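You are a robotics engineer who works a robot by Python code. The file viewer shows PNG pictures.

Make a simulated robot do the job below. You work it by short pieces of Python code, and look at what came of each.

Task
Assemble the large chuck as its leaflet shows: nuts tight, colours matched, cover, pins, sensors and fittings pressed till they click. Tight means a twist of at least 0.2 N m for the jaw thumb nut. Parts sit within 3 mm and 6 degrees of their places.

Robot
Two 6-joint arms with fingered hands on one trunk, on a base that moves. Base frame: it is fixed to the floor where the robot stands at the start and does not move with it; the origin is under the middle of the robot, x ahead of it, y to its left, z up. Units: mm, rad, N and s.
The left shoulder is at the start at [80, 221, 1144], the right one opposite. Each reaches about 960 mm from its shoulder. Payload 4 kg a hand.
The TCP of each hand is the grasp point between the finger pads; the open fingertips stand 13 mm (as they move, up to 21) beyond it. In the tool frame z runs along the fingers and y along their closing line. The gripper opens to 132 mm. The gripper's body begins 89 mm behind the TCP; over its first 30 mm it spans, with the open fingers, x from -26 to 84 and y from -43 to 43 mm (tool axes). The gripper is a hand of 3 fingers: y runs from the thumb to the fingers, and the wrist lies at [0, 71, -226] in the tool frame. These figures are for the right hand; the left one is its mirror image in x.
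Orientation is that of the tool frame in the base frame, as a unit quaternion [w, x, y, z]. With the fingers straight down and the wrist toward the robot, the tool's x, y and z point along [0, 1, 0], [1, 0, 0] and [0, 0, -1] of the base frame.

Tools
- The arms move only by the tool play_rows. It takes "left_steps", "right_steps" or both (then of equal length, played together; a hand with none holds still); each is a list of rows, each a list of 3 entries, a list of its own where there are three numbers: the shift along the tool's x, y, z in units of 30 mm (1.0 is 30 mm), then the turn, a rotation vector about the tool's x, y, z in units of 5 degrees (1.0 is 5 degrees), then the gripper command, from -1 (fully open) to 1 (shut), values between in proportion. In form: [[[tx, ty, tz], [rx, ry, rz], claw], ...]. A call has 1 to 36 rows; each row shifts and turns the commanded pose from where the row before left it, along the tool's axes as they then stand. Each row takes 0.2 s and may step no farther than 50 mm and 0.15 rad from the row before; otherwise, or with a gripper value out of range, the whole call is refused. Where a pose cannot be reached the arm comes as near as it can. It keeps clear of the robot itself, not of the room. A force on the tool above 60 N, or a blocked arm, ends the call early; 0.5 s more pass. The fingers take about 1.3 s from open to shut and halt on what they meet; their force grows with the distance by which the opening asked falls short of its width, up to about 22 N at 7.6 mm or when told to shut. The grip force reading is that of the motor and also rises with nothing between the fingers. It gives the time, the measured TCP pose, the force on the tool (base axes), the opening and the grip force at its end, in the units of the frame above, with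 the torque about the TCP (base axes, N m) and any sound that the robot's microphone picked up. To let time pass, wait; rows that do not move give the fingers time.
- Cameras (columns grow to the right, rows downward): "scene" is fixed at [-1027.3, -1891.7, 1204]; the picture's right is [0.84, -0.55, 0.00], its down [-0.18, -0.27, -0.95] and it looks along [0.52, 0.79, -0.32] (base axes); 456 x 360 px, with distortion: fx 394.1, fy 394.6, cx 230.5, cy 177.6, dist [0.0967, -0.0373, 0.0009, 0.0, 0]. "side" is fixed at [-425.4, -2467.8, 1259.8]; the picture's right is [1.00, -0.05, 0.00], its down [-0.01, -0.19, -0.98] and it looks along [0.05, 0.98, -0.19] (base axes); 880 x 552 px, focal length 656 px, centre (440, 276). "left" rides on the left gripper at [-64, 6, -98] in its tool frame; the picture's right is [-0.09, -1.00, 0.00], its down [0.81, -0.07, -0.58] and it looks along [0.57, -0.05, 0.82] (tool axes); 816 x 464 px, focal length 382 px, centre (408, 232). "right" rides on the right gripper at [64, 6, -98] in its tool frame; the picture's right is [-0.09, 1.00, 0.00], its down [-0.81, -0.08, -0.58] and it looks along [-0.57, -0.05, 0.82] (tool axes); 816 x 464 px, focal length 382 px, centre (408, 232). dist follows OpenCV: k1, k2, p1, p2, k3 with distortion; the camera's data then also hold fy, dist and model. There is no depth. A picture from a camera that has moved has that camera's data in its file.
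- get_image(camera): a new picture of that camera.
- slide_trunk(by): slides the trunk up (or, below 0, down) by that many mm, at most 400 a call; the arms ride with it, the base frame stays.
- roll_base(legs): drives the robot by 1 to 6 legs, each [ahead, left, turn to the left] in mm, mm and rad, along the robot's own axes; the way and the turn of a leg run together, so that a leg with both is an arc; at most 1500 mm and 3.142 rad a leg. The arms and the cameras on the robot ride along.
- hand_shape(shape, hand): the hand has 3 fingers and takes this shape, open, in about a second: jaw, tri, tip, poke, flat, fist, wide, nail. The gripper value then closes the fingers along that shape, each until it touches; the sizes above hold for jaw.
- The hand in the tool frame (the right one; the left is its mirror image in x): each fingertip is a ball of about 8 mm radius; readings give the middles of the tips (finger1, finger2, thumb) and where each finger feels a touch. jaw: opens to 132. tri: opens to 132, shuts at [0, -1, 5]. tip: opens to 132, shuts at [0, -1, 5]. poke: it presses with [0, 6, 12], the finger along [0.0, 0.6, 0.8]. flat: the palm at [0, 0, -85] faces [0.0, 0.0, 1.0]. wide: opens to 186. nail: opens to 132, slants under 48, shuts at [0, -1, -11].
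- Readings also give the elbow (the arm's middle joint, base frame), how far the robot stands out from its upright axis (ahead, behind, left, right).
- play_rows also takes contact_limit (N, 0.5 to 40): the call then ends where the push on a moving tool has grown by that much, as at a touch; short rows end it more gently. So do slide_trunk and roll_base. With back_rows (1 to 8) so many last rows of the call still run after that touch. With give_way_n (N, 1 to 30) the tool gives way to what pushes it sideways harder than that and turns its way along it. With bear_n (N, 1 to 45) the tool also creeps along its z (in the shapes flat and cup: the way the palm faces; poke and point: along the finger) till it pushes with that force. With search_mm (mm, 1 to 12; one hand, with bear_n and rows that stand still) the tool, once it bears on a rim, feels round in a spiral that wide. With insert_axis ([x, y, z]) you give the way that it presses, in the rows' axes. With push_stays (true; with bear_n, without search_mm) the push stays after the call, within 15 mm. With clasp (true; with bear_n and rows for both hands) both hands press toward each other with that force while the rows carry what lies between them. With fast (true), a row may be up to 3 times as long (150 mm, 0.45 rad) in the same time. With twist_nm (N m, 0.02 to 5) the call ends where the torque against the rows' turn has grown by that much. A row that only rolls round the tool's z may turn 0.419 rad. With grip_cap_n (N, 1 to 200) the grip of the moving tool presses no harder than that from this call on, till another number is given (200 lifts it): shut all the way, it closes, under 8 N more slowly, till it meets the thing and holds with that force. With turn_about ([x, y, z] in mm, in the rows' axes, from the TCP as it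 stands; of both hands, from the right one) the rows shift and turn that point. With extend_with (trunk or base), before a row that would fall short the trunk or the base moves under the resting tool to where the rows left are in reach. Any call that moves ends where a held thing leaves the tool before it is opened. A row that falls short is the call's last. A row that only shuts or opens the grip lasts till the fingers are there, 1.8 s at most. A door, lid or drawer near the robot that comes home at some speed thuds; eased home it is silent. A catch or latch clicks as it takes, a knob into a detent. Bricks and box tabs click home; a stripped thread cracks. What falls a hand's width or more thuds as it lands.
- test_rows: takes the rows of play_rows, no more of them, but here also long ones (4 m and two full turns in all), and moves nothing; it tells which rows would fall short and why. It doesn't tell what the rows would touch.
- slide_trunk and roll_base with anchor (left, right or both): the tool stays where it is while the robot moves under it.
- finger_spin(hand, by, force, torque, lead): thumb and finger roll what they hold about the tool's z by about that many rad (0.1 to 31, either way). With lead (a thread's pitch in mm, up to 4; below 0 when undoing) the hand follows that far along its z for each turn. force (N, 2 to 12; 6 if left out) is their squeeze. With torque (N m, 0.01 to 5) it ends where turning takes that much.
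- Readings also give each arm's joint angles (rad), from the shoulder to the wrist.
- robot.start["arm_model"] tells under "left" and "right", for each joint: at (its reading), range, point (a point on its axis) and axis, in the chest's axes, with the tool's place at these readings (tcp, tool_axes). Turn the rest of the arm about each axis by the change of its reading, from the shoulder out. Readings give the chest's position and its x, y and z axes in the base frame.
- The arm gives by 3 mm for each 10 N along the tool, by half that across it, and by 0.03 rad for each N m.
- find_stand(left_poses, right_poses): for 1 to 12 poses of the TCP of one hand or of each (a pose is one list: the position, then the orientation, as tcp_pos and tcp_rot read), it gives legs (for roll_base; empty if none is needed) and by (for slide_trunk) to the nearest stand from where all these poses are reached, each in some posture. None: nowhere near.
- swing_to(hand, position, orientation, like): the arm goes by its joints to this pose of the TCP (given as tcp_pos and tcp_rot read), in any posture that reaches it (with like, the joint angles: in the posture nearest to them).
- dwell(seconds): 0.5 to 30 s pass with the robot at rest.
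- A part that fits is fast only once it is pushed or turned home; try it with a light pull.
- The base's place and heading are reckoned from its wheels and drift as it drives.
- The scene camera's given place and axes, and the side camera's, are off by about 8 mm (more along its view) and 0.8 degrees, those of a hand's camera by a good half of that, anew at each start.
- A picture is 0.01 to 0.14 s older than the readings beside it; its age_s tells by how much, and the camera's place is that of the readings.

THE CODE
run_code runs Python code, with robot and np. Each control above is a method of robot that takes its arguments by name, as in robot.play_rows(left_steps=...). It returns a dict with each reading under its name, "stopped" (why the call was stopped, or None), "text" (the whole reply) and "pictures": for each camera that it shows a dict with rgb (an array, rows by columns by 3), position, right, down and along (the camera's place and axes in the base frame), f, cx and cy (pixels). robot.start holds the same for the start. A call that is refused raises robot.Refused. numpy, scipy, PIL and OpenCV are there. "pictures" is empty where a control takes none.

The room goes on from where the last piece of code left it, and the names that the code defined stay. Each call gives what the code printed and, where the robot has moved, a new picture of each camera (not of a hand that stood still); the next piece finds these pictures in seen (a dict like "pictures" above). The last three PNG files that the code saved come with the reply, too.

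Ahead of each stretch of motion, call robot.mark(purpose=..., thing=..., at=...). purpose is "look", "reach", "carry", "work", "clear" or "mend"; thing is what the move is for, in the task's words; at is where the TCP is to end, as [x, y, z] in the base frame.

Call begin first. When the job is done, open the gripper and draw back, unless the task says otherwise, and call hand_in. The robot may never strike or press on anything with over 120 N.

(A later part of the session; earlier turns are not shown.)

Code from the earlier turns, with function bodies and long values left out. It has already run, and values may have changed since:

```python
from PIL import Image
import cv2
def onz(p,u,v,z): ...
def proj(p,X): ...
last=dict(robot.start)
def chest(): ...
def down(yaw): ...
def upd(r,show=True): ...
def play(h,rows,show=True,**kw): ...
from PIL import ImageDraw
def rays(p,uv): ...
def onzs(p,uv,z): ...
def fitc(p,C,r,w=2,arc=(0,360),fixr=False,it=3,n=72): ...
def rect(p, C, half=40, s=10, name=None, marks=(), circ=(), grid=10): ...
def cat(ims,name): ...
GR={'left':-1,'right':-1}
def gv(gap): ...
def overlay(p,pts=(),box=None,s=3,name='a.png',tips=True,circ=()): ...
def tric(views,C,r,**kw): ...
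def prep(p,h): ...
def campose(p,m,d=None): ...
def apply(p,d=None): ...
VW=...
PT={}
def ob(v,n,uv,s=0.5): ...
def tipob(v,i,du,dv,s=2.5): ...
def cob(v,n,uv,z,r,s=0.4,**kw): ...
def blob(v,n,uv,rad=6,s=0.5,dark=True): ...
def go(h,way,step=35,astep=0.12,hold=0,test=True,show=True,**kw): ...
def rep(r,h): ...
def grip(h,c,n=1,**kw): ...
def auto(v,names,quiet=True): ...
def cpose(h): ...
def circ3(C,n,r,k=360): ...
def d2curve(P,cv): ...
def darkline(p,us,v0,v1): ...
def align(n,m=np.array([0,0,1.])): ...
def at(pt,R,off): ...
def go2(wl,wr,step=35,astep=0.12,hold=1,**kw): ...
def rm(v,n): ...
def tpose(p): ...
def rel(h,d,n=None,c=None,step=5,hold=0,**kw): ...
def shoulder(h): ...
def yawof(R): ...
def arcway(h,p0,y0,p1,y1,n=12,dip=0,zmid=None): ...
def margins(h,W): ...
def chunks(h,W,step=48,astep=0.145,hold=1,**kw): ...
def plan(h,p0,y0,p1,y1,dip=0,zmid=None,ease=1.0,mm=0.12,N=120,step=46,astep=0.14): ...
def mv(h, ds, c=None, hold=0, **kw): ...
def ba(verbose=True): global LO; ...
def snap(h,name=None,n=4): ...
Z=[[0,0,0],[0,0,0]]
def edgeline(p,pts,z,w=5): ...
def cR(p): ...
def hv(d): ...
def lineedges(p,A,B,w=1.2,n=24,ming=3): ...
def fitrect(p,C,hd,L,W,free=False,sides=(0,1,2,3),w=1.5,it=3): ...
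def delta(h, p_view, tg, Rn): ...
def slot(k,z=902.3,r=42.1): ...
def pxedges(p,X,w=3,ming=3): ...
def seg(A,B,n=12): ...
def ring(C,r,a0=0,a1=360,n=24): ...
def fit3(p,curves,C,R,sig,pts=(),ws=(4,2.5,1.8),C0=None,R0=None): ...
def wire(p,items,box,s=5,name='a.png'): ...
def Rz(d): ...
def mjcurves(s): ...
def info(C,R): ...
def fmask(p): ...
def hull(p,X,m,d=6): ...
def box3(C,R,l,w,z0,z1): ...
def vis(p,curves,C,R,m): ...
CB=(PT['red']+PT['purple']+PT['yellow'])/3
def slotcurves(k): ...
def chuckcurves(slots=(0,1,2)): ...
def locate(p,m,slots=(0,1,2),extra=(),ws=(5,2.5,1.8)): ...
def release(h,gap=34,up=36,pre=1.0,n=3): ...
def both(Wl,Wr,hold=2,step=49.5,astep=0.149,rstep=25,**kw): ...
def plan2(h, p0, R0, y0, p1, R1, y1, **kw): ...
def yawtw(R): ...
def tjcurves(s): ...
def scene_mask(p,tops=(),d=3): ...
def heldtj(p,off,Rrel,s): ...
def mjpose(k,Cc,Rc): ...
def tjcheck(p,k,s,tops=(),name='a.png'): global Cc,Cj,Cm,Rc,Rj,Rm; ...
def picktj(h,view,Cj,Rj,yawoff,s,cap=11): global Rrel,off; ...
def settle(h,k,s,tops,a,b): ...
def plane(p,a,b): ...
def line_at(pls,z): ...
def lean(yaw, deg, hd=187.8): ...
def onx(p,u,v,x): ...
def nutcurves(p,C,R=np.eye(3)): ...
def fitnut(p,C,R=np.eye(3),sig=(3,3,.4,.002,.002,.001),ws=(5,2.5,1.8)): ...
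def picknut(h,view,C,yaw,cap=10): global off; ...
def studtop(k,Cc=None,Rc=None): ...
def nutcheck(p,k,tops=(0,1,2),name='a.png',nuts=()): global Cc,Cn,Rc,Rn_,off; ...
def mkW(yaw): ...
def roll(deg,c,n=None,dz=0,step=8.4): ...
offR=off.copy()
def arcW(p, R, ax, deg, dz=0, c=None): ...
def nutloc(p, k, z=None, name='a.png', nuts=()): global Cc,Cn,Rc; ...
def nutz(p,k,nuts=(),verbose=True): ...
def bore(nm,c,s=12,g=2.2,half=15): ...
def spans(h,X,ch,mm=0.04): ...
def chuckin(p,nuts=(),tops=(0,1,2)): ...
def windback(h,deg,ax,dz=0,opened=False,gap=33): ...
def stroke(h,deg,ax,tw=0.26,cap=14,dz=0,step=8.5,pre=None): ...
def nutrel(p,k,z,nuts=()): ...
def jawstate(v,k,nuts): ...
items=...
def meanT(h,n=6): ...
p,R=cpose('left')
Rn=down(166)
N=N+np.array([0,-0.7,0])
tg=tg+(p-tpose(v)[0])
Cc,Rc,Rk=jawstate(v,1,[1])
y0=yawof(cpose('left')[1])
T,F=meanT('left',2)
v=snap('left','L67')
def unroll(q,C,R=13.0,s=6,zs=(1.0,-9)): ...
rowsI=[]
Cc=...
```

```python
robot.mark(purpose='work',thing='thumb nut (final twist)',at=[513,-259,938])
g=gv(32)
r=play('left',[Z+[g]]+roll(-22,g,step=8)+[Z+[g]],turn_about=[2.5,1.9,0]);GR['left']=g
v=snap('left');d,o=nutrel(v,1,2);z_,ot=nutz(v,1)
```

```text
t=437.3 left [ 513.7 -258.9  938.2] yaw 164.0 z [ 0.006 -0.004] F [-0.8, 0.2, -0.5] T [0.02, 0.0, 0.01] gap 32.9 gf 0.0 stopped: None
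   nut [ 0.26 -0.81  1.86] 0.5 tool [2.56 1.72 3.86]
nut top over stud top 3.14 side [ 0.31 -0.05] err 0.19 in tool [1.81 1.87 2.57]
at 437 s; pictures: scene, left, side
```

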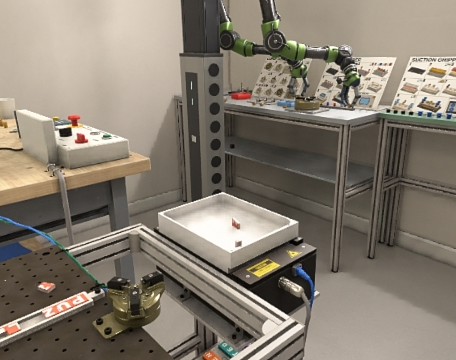

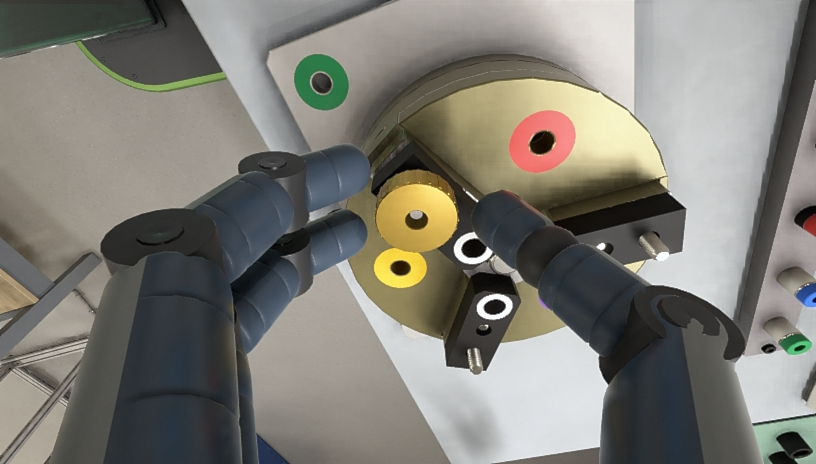

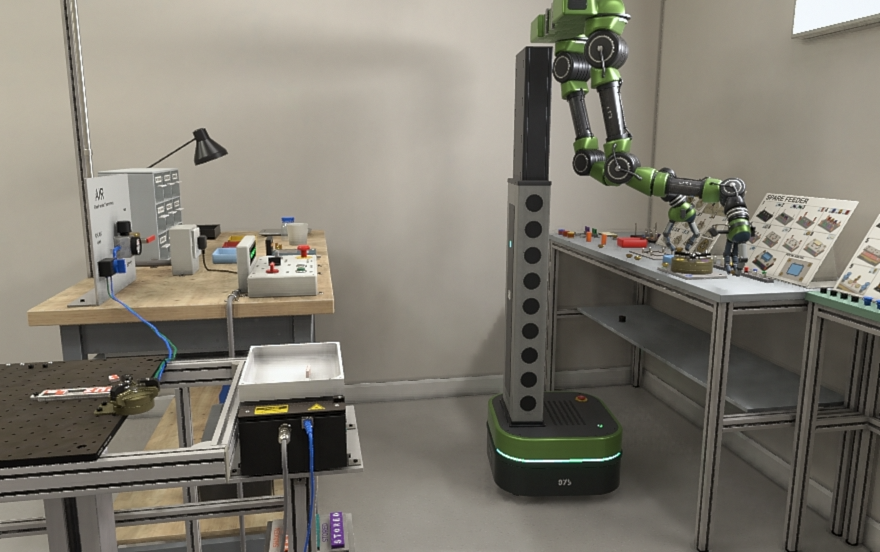

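```python
def holeoff(h,z=3.3,guess=(0.5,1.9)):
    v=snap(h,n=2);t,R=tpose(v);best=None
    for dx in (-3,0,3):
        C,_,e=fit3(v,[ring([0,0,0],3.42,n=36)],t+R@[guess[0]+dx,guess[1],z],np.eye(3),np.array([4,4,.01,.001,.001,.001]),ws=(5,2.5,1.8))
        if best is None or e<best[1]: best=(C,e)
    return (R.T@(best[0]-t)).round(1),best[1],v
play('left',[[[1.3/30,0,0.2/30],[0,0,0],gv(27)]],False)
grip('left',1,n=4,grip_cap_n=22);print(holeoff('left')[:2])
for i in range(5):
    r=play('left',roll(5,1,step=5),False,turn_about=[1,1.9,0]);ho=holeoff('left')
    print(i,'T',r['left_ft_torque'],'F',r['left_wrist_force'],'gf',r['left_finger_force'],[q[1] for q in r['left_fingertips']],ho[:2],round(yawof(cpose('left')[1]),1))
    if r['left_ft_torque'][2]>0.27 or abs(ho[0][0])>4.5: break
T,F=meanT('left',2);print(T[:,2],F.mean(0),last['left_touch'])
overlay(ho[2],box=(300,80,560,330),s=4,name='a.png',tips=False)
```

```text
t=439.7 left [ 513.7 -259.1  937.4] yaw 163.8 z [ 0.007 -0.002] F [0.3, 0.0, 0.8] T [0.01, 0.02, 0.0] gap 17.9 gf 21.7 stopped: None
   | left_touch: [[-8.2, 12.5, 5.3], [9.0, 11.8, 5.1], [-0.1, -9.7, 3.3]]
   tips [[-12.0, 15.1, 5.4], [12.2, 16.1, 4.8], [-0.4, -16.0, 2.1]]
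(array([2. , 2.7, 3.3]), 0.62)
0 T [-0.01, -0.03, 0.12] F [0.3, -0.8, -1.2] gf 21.7 [15.1, 16.1, -16.0] (array([2. , 2.7, 3.3]), 0.48) 158.8
1 T [-0.01, 0.0, 0.23] F [-0.3, 1.1, 1.1] gf 22.1 [15.1, 16.1, -16.0] (array([1.9, 2.8, 3.3]), 0.5) 154.1
2 T [-0.02, 0.01, 0.3] F [2.0, -0.3, -0.1] gf 22.1 [15.1, 16.1, -16.0] (array([1.7, 2.6, 3.3]), 0.65) 149.3
[0.31 0.3 ] [ 1.85 -0.5   0.  ] [[-8.1, 11.0, 4.5], [7.5, 12.6, 4.7], [1.3, -11.3, 3.0]]
at 443 s; pictures: scene, left, side, a.png
```

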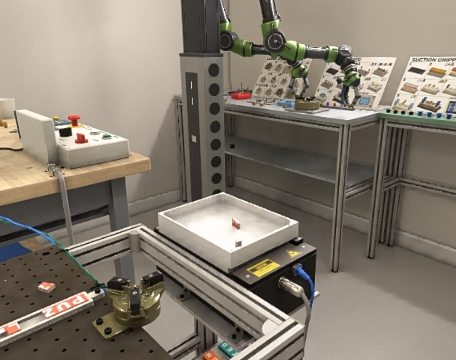

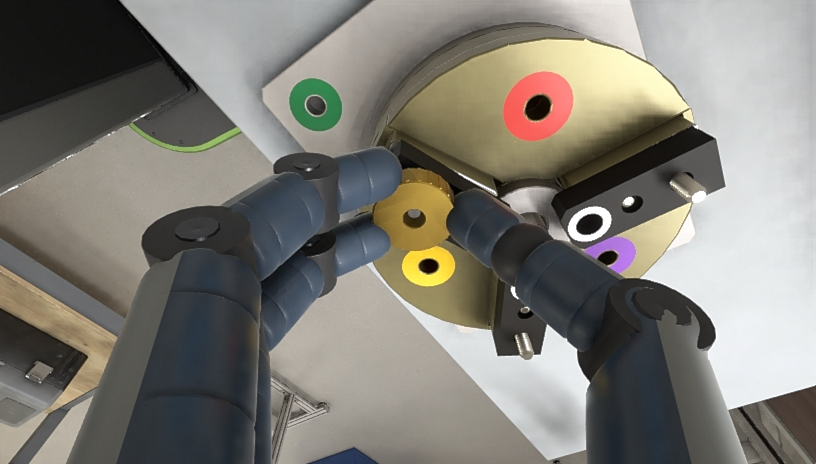

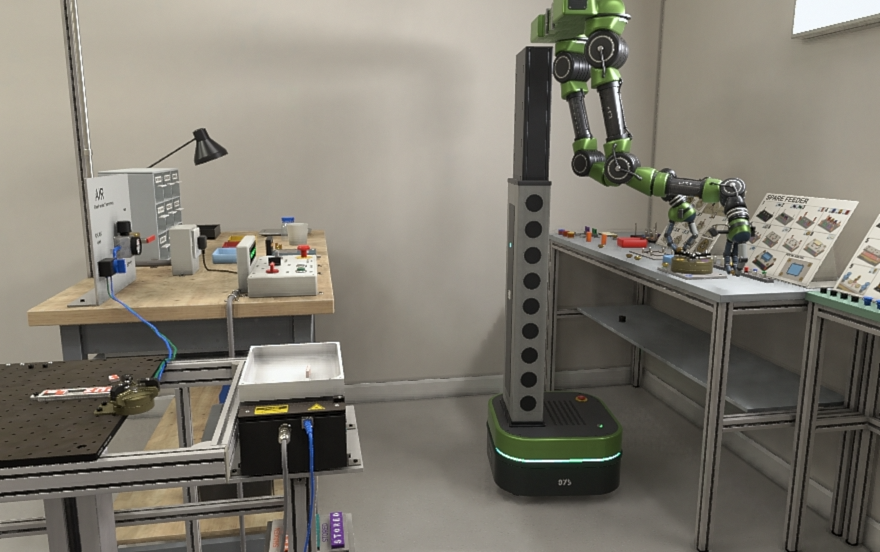

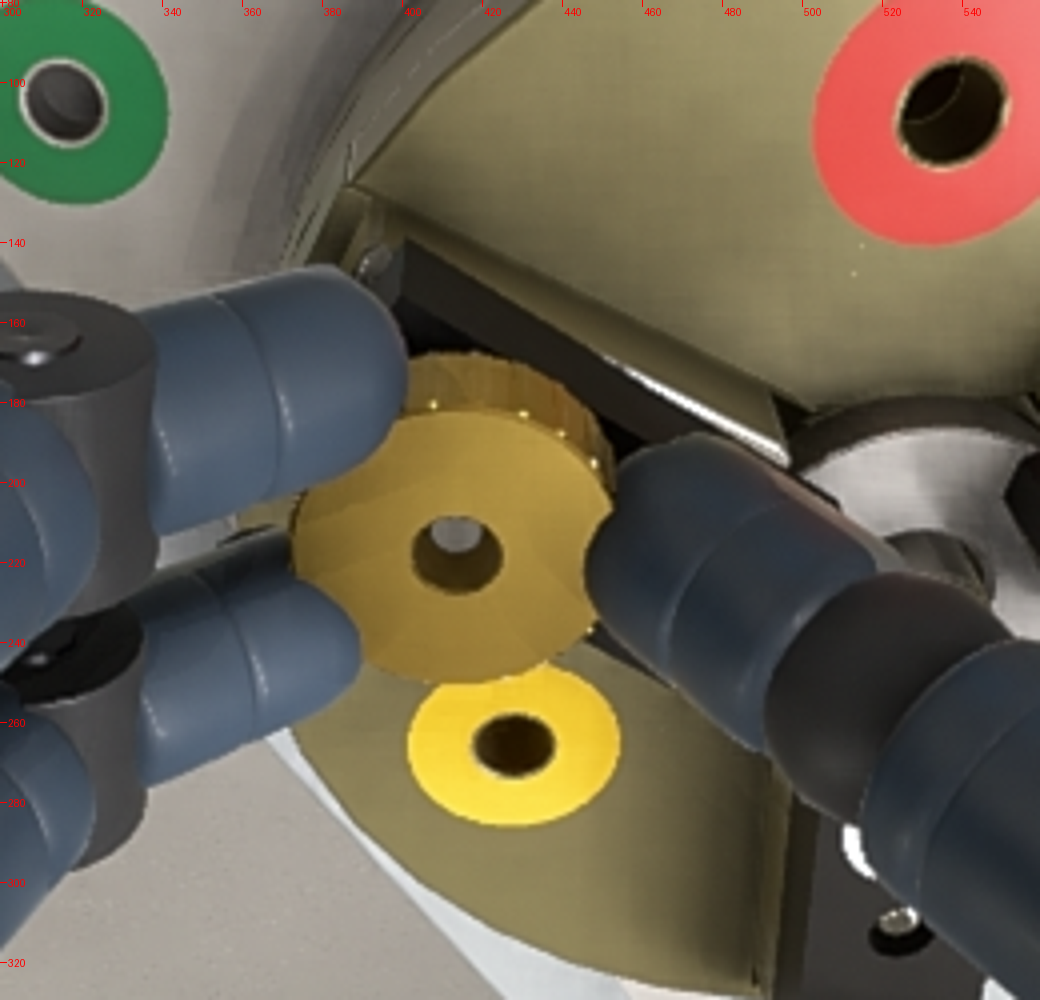

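```python
robot.mark(purpose='clear',thing='thumb nut',at=[513,-259,975])
g=gv(36);r=play('left',[Z+[g],Z+[g],[[0,0,-5/30],[0,0,0],g]]+[[[0,0,-11/30],[0,0,0],g]]*3+[Z+[g]]);GR['left']=g
v=snap('left','L68');Cc,Rc,Rk=jawstate(v,1,[1]);d,o=nutrel(v,1,2);print(Rk.T@d)
c=proj(v,Cc+Rk@[40,0,20]).round().astype(int);wire(v,[(items[0][0],Cc,Rk,'red')],(c[0]-100,c[1]-80,c[0]+100,c[1]+80),5,'a.png')
ch0=chest()
for zt in (1380,1400,1420,1440,1460,1480):
    ch=(np.array([ch0[0][0],ch0[0][1],zt]),ch0[1]);print(zt,'left',[spans('left',studtop(k)+[0,0,5],ch)[1:] for k in (0,2)])
for dx in (-60,-100,-130,-160,-190,-220):
  for zt in (1585,1550):
    ch=(np.array([ch0[0][0]+dx,ch0[0][1],zt]),ch0[1]);print(dx,zt,'right',[spans('right',studtop(k)+[0,0,5],ch)[:-1] for k in (0,2)])
```

```text
t=445.6 left [ 512.9 -261.2  975.4] yaw 148.7 z [ 0.008 -0.   ] F [-0.2, -0.7, 0.5] T [0.03, 0.0, 0.02] gap 35.8 gf 0.1 stopped: None
pin hole [19.73  2.01 20.  ] r 6.05 4.56
   nut [-0.3  -0.64  1.22] 0.3 tool [ 1.    2.16 42.34]
[-0.316  0.632  1.219]
1380 left [[[142, 229], [391, 457]], [[133, 223], [382, 457]]]
1400 left [[[142, 235], [388, 457]], [[133, 226], [379, 457]]]
1420 left [[[142, 241], [382, 457]], [[133, 232], [373, 457]]]
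1440 left [[[142, 247], [376, 457]], [[133, 238], [367, 457]]]
1460 left [[[139, 256], [367, 457]], [[133, 247], [355, 457]]]
1480 left [[[139, 283], [340, 457]], [[133, 271], [334, 457]]]
-60 1585 right [[[-150, -48], [48, 171]], [[-150, -66], [51, 165]]]
-60 1550 right [[[-150, -63], [63, 171]], [[-150, -78], [60, 162]]]
-100 1585 right [[[-150, -30], [30, 171]], [[-150, -60], [45, 165]]]
-100 1550 right [[[-150, -54], [54, 171]], [[-150, -72], [57, 165]]]
-130 1585 right [[[-150, 171]], [[-150, -54], [42, 165]]]
-130 1550 right [[[-150, -42], [42, 171]], [[-150, -69], [54, 165]]]
-160 1585 right [[[-150, -57], [57, 171]], [[-150, -42], [30, 165]]]
-160 1550 right [[[-150, -21], [21, 171]], [[-150, -63], [51, 165]]]
-190 1585 right [[[-150, -84], [84, 171]], [[-150, 165]]]
-190 1550 right [[[-150, -63], [63, 171]], [[-150, -51], [39, 165]]]
-220 1585 right [[[-150, -108], [108, 174]], [[-150, -57], [45, 165]]]
-220 1550 right [[[-150, -90], [90, 171]], [[-150, 165]]]
at 446 s; pictures: scene, left, side, a.png
```

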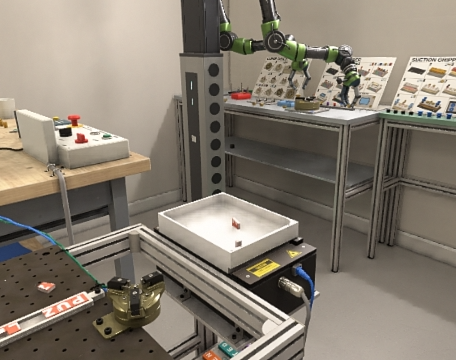

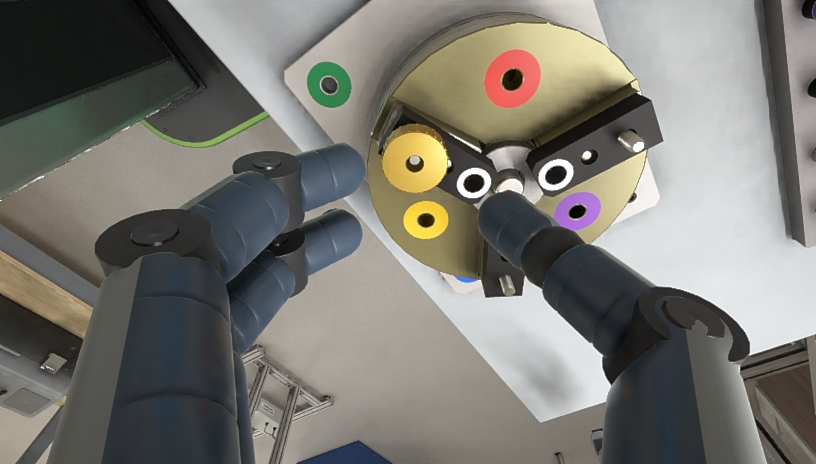

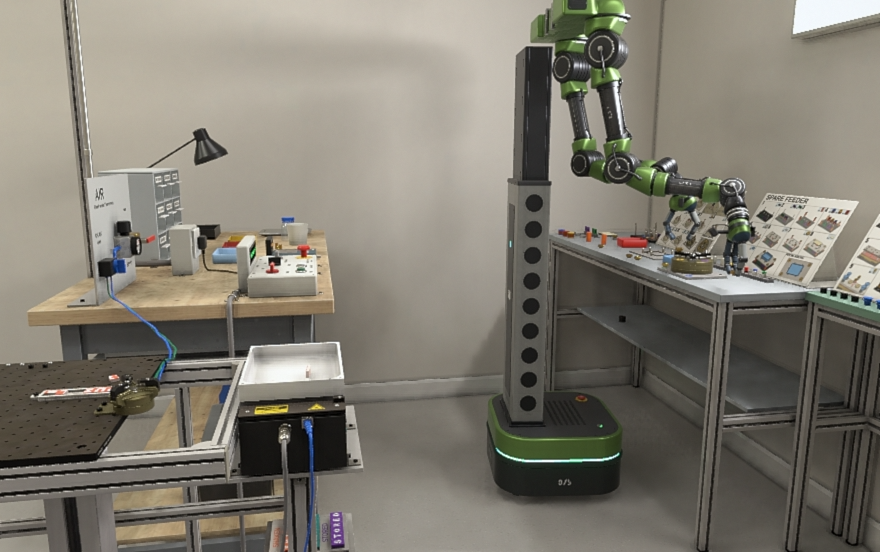

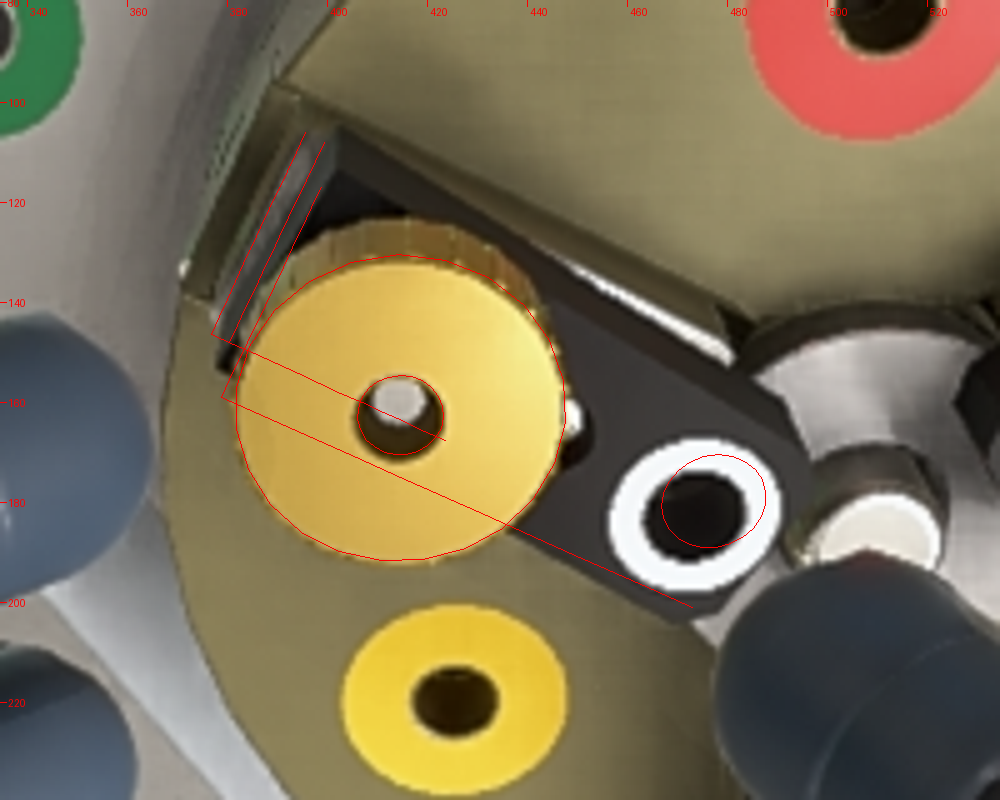

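```python
print(shoulder('left'),shoulder('right'),PT['blue'],PT['green'])
TG={'pin3':(681,-121,890),'pin1':(693,-210,890),'yel':(699,-256,880),'red':(711,-346,880),'greenF':(724,-436,882),'holeF':slot(0,952,19),'holeL':slot(1,952,19),'holeR':slot(2,952,19),'yring':(496,-307,925),'rring':(559,-259,925),'pring':(570,-338,925),'blue':(497,-388,882),'green':(475,-232,882),'nutD':(445,48,865),'F':studtop(0)+[0,0,5],'R':studtop(2)+[0,0,5]}
for dx,dy in ((0,0),(36,-67)):
    ch=(ch0[0]+[dx,dy,0],ch0[1]);print('---',dx,dy)
    for n,X in TG.items():
        X=np.array(X,float);print(n,'R',[s for s in spans('right',X,ch) if s[0]<180],'L',[s for s in spans('left',X,ch) if s[1]>135])
```

```text
[ 211.221  147.922 1581.277] [ 210.779 -294.078 1580.658] [ 497.074 -386.457  860.   ] [ 475.722 -231.729  860.339]
--- 0 0
pin3 R [[-150, -30], [69, 192]] L [[100, 142], [157, 241], [418, 457]]
pin1 R [[-150, -24], [45, 183]] L [[103, 136], [151, 184]]
yel R [[-150, -42], [51, 177]] L []
red R [[-150, -66], [54, 168]] L []
greenF R [[-150, -102], [72, 159], [171, 258]] L []
holeF R [[-150, -66], [66, 171]] L [[136, 238], [376, 457]]
holeL R [[-150, -66], [69, 174]] L [[136, 268], [343, 457]]
holeR R [[-150, -72], [63, 168]] L [[133, 235], [376, 457]]
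yring R [[-150, -63], [60, 171]] L [[130, 244], [361, 457]]
rring R [[-150, -51], [63, 177]] L [[139, 253], [367, 457]]
pring R [[-150, -63], [51, 165]] L [[133, 190], [424, 457]]
blue R [[-150, -63], [27, 156], [168, 258]] L [[124, 139], [457, 457]]
green R [[-150, -33], [57, 186]] L [[133, 457]]
nutD R [[-150, -132], [-117, 228]] L [[100, 151], [163, 301], [373, 457]]
F R [[-150, -60], [60, 171]] L [[139, 217], [403, 457]]
R R [[-150, -75], [54, 162], [177, 258]] L [[130, 208], [397, 457]]
--- 36 -67
pin3 R [[-144, -15], [72, 201]] L [[100, 148], [163, 457]]
pin1 R [[-150, 192]] L [[100, 139], [154, 247], [406, 457]]
yel R [[-150, 186]] L [[100, 136], [151, 211], [436, 457]]
red R [[-150, 174]] L []
greenF R [[-150, -42], [27, 165], [177, 258]] L []
holeF R [[-150, -57], [78, 183]] L [[139, 268], [352, 457]]
holeL R [[-150, -54], [84, 186]] L [[136, 256], [361, 457]]
holeR R [[-150, -60], [78, 180]] L [[133, 265], [346, 457]]
yring R [[-150, -51], [75, 186]] L [[130, 268], [340, 457]]
rring R [[-150, -42], [78, 192]] L [[139, 277], [349, 457]]
pring R [[-150, -57], [63, 177]] L [[136, 259], [358, 457]]
blue R [[-150, -51], [39, 168]] L [[124, 214], [382, 457]]
green R [[-144, -15], [75, 204]] L [[133, 277], [334, 457]]
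nutD R [[-150, -123], [-108, 237]] L [[100, 166], [175, 316], [385, 457]]
F R [[-150, -51], [72, 183]] L [[142, 457]]
R R [[-150, -63], [69, 177]] L [[130, 457]]
at 446 s; pictures: none, as the robot has not moved
```

```python
robot.mark(purpose='reach',thing='stance for screwing on the other two thumb nuts',at=[549,-328,975])
r=robot.roll_base(legs=[[36,-67,0]]);upd(r,False);rep(r,'left');rep(r,'right');print(last['robot x, y, heading'],last['chest position'])
v=snap('left','L69');Cc,Rc=chuckin(v,[1]);print(Cc-CB,info(Cc,Rc))
wire(v,[(chuckcurves(())+[ring([0,0,6.9],19,0,360,72)],Cc,Rc,'cyan')],(150,0,750,400),2,'a.png')
```

```text
t=447.5 left [ 547.3 -325.   977.2] yaw 148.7 z [0.005 0.001] F [-0.3, 0.3, -0.2] T [-0.01, -0.02, 0.01] gap 35.8 gf 0.2 stopped: None
t=447.5 right [ 584.6 -649.8  914.4] yaw 85.3 z [ 0.003 -0.004] F [-0.9, -0.3, -0.3] T [-0.01, 0.0, 0.01] gap 18.6 gf 10.4 stopped: None
   | right_touch: [[8.0, 10.9, 4.7], [-8.9, 11.1, 4.7], [0.1, -11.3, 4.1]]
[165.9, -142.1, -0.001] [165.1, -136.1, 1579.9]
[-0.015  0.662  0.539] (array([ 542.05, -300.43,  902.84]), 'hd 7.9', 'tilt', array([0., 0.]))
at 448 s; pictures: scene, right, left, side, a.png
```

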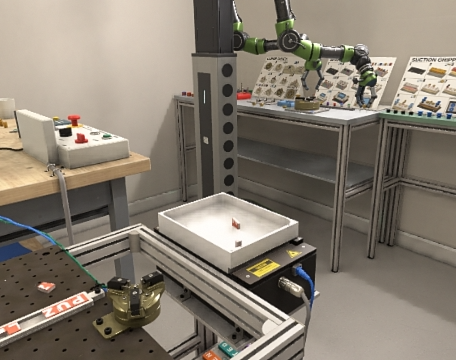

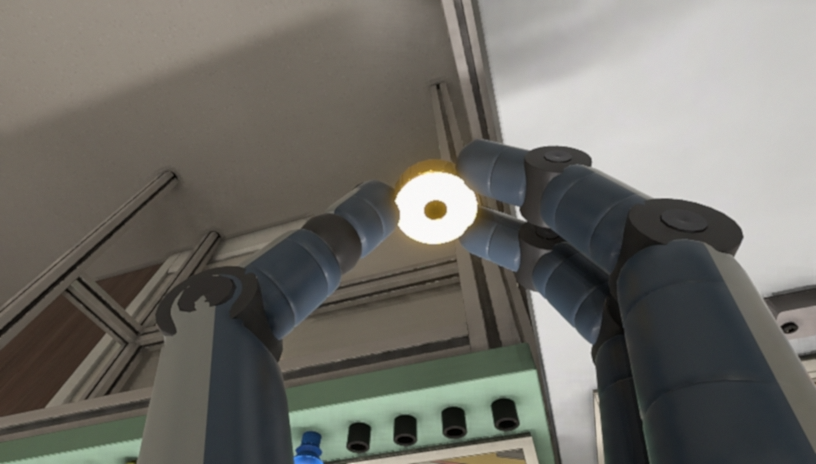

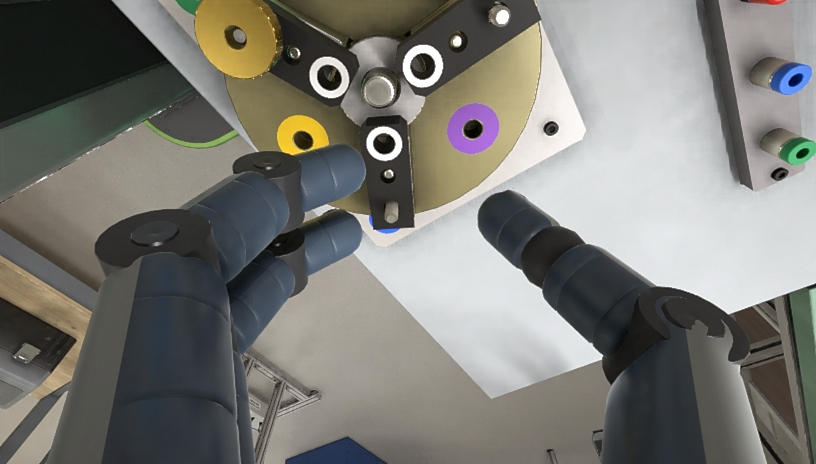

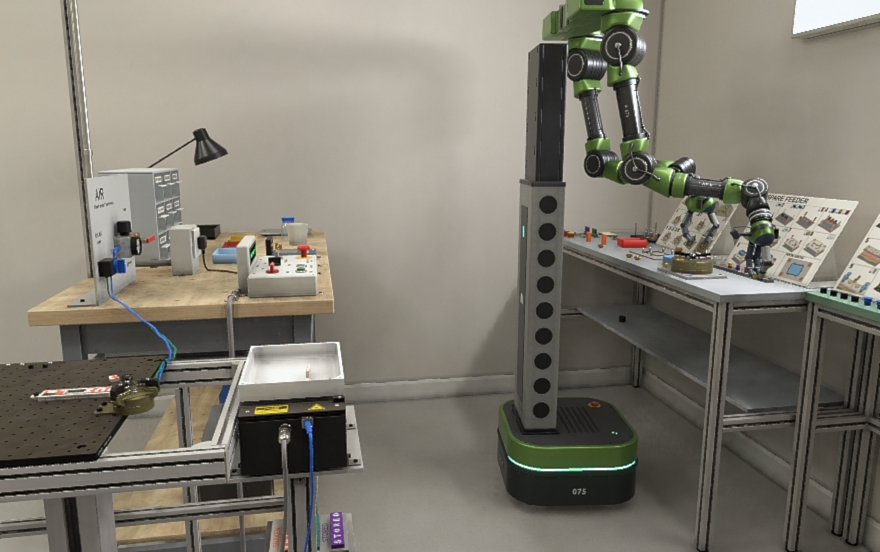

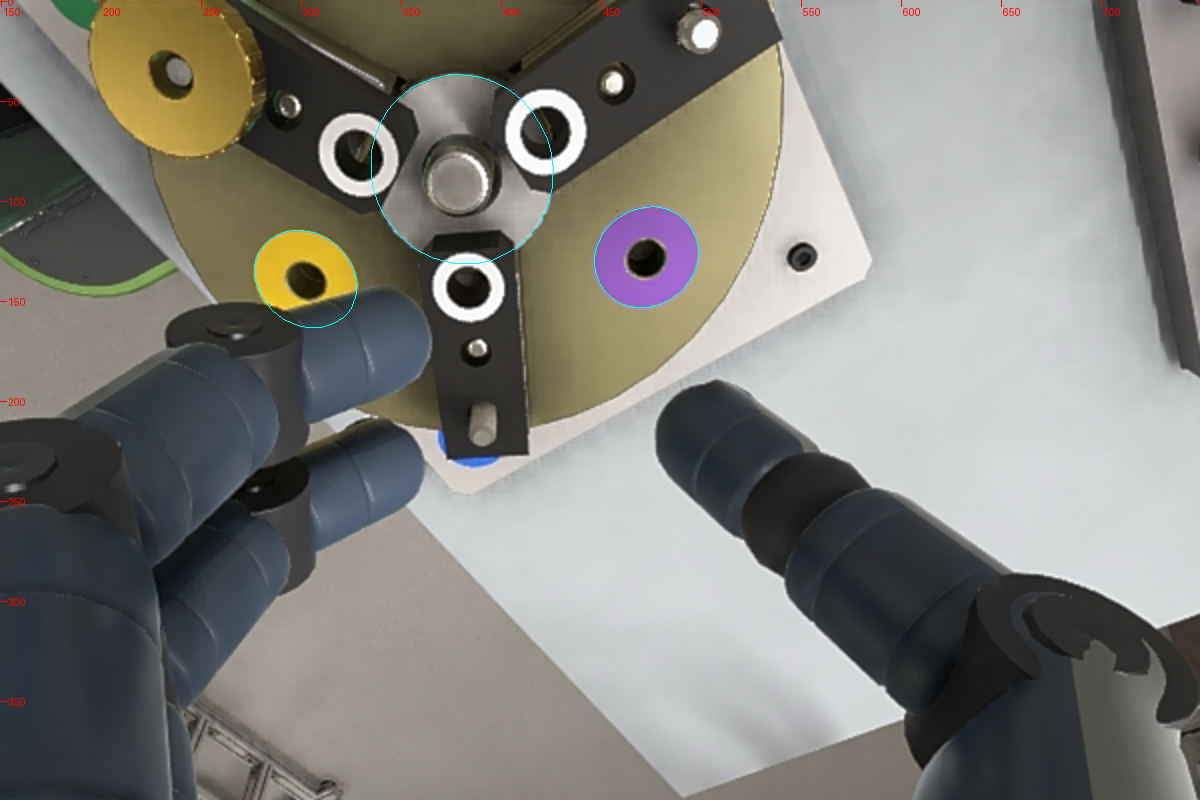

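```python
ch=chest();print([spans('left',studtop(k)+[0,0,5],ch) for k in (0,2)],spans('right',studtop(0)+[0,0,18],ch))
pl,Rl=cpose('left');pr_,Rr=cpose('right')
Wl=[(pl+(np.array([447,45,925])-pl)*s+[0,0,12*np.sin(np.pi*s)],down(148.7+(215-148.7)*s),gv(36)) for s in np.linspace(0,1,10)[1:]]
print(margins('left',[(w[0],w[1]) for w in Wl]))
off=offR.copy();Rn=down(172);tg=at(studtop(0)+[0,0,17],Rn,off)
Wr=[(pr_+(tg-pr_)*s+[0,0,28*np.sin(np.pi*s**1.3)+8*s*(s<0.99)],down(85.3+(172-85.3)*s**1.5),None) for s in np.linspace(0,1,15)[1:]]
print(margins('right',[(w[0],w[1]) for w in Wr]));print(np.array([w[0] for w in Wr]).round())
```

```text
[[[100, 124], [142, 457]], [[100, 115], [130, 457]]] [[-150, -57], [75, 183], [198, 258]]
[0.51, 0.62, 0.72, 0.73, 0.67, 0.63, 0.61, 0.6, 0.6]
[0.78, 0.76, 0.75, 0.74, 0.74, 0.75, 0.76, 0.72, 0.7, 0.68, 0.64, 0.55, 0.45, 0.34]
[[ 585. -624.  921.]
 [ 586. -599.  928.]
 [ 586. -574.  936.]
 [ 587. -549.  944.]
 [ 588. -523.  951.]
 [ 588. -498.  958.]
 [ 589. -473.  964.]
 [ 589. -447.  969.]
 [ 590. -422.  971.]
 [ 590. -397.  972.]
 [ 591. -371.  971.]
 [ 592. -346.  969.]
 [ 592. -321.  965.]
 [ 593. -295.  952.]]
at 448 s; pictures: none, as the robot has not moved
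```

```python
robot.mark(purpose='carry',thing='second thumb nut (left hand goes to the third)',at=tg.round().tolist())
r=both(Wl,Wr,rstep=49.5)
vl=snap('left','L70');vr=snap('right','R33');a=nutcheck(vr,0,nuts=(1,));overlay(vl,pts=[[445,48,862.3]],s=1.5,name='b.png')
```

```text
18 rows
t=452.0 left [447.7  43.2 925.6] yaw 215.0 z [-0.003  0.002] F [0.2, 0.5, -0.5] T [0.01, -0.01, -0.04] gap 35.8 gf 0.0 stopped: None
t=452.0 right [ 593.6 -296.7  952.1] yaw 172.1 z [0.003 0.   ] F [0.5, -0.6, -0.3] T [0.02, 0.0, 0.0] gap 18.6 gf 10.2 stopped: None
   | right_touch: [[7.6, 10.5, 5.1], [-8.9, 11.7, 5.8], [-0.1, -11.6, 4.7]]
held (array([ 593.47, -296.26,  949.14]), 'hd 262.1', 'tilt', array([-0.9, -0.4])) 0.2 [-0.421  0.231  2.946]
chuck here [ 0.79  0.08 -0.03] ('hd 8.1', 'tilt', array([-0., -0.])) 0.28 94
stud - nut bottom [-1.048  1.854 -4.872]
at 452 s; pictures: scene, right, left, side, a.png, b.png
```

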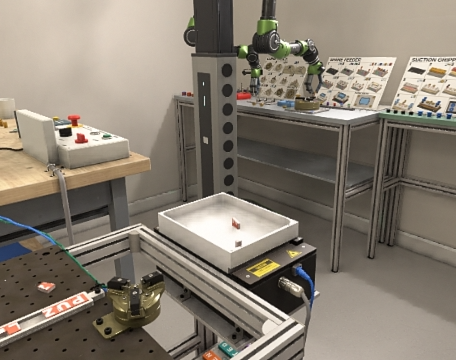

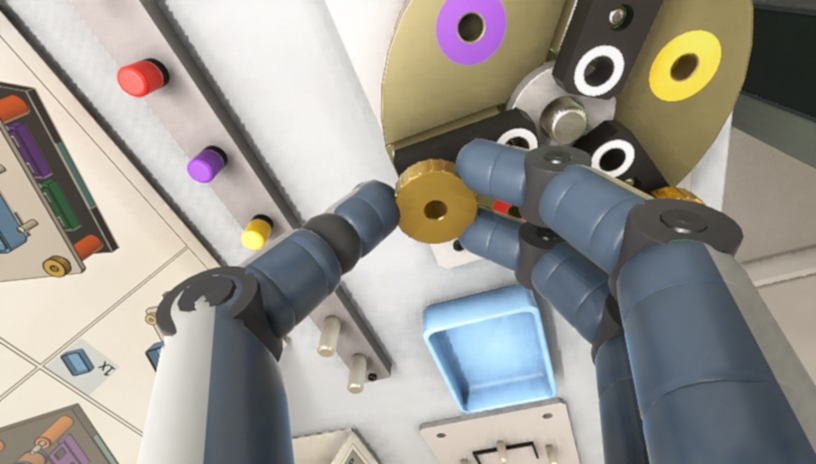

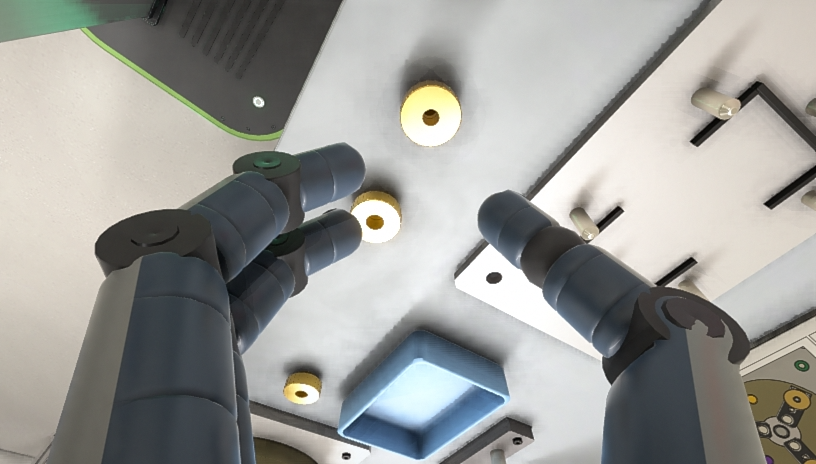

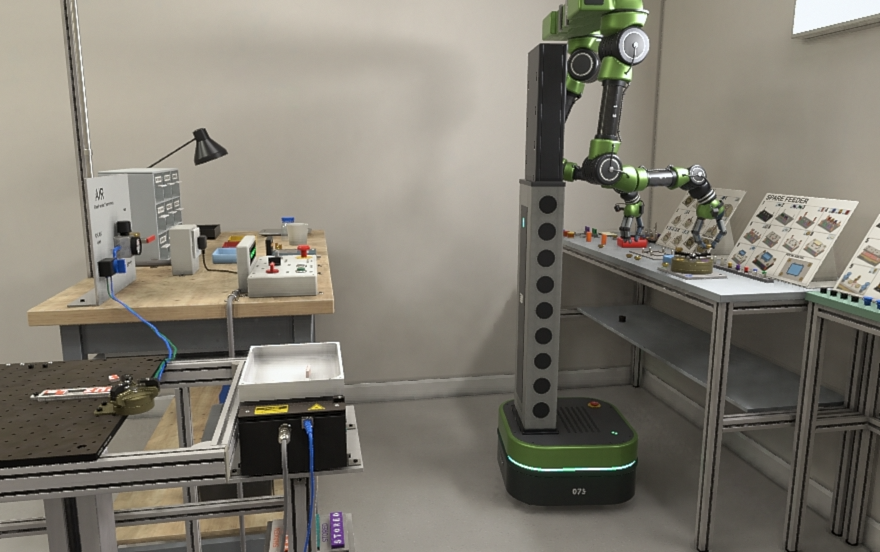

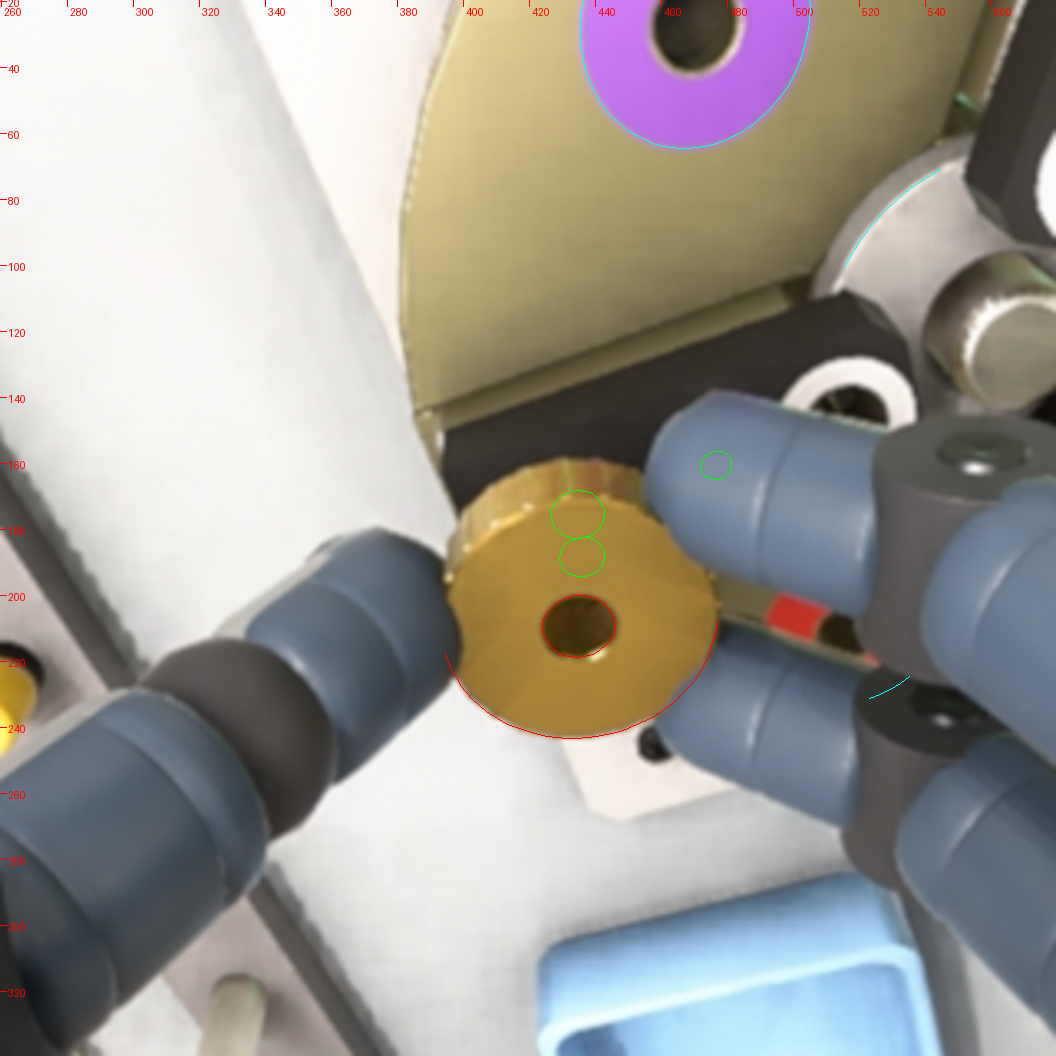

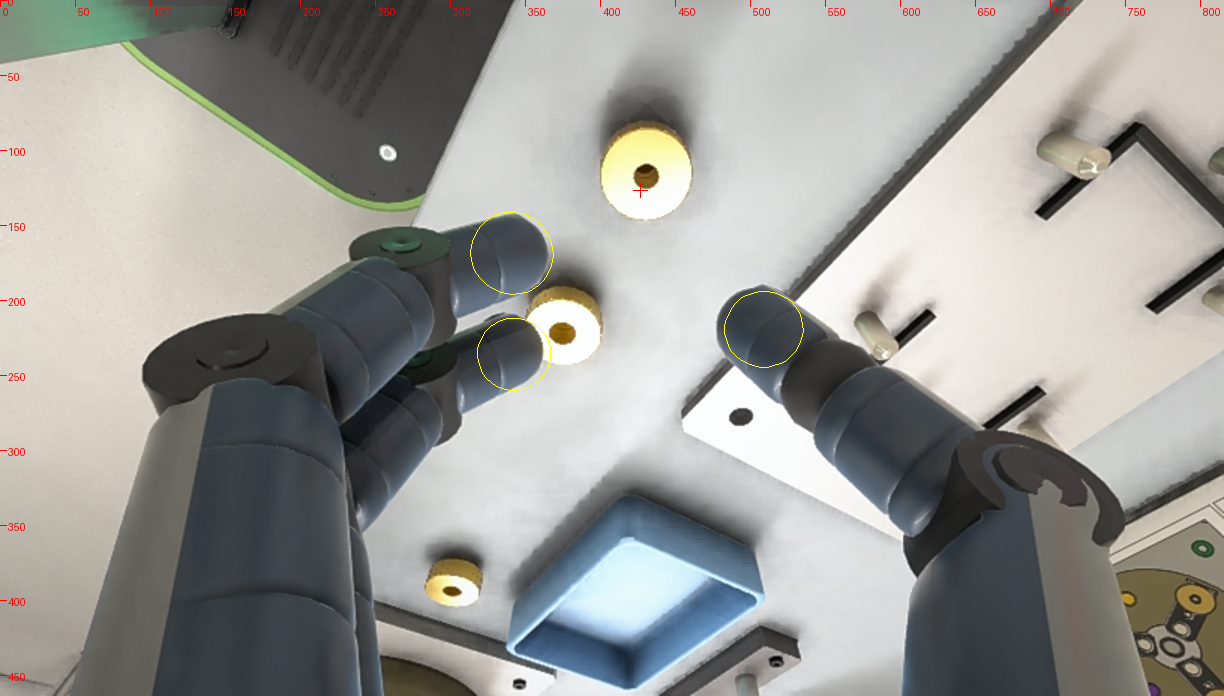

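```python
def setnut(h,k,a,nuts):
    r=mv(h,[([a[0],a[1],a[2]+2.2],2)],hold=1)
    v=snap(h);a=nutcheck(v,k,nuts=nuts)
    if np.hypot(a[0],a[1])>1.3: raise RuntimeError('off')
    r=mv(h,[([a[0]*0.8,a[1]*0.8,-1.3],1.5),([0,0,a[2]+1.3-8],1.3)],hold=1,contact_limit=3)
    v=snap(h);a=nutcheck(v,k,nuts=nuts);return v,a
robot.mark(purpose='carry',thing='second thumb nut',at=[592.5,-295,941])
v,a=setnut('right',0,a+[0.2,0,0],(1,))
```

```text
t=452.7 right [ 592.6 -294.1  949.4] yaw 172.0 z [0. 0.] F [-0.1, -0.5, -0.1] T [-0.03, -0.02, -0.01] gap 18.6 gf 10.1 stopped: None
   | right_touch: [[7.9, 10.6, 5.2], [-9.3, 11.1, 5.6], [0.1, -11.0, 3.7]]
held (array([ 592.47, -293.63,  946.46]), 'hd 262.1', 'tilt', array([-0.7, -0.4])) 0.22 [-0.415  0.219  2.953]
chuck here [ 0.79  1.12 -0.05] ('hd 8.0', 'tilt', array([0., 0.])) 0.29 91
stud - nut bottom [-0.002  0.204 -2.211]
t=455.1 right [ 593.  -294.3  941.4] yaw 172.0 z [0.002 0.001] F [-0.6, -0.6, 0.7] T [0.02, 0.01, -0.04] gap 18.8 gf 9.1 stopped: stopped in row 9 (right hand): the force on the tool changed by as much as was asked; the commanded pose now lies on the row's line, as far along as the tool got
   | right_touch: [[8.4, 12.0, 4.9], [-9.0, 10.6, 4.2], [0.0, -12.3, 4.3]]
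held (array([ 593.01, -293.66,  938.47]), 'hd 262.0', 'tilt', array([-0.2, -1.8])) 0.2 [-0.677  0.096  2.934]
chuck here [0.64 0.99 0.  ] ('hd 8.0', 'tilt', array([ 0., -0.])) 0.27 94
stud - nut bottom [-0.595 -0.214  5.826]
at 455 s; pictures: scene, right, side, a.png
```

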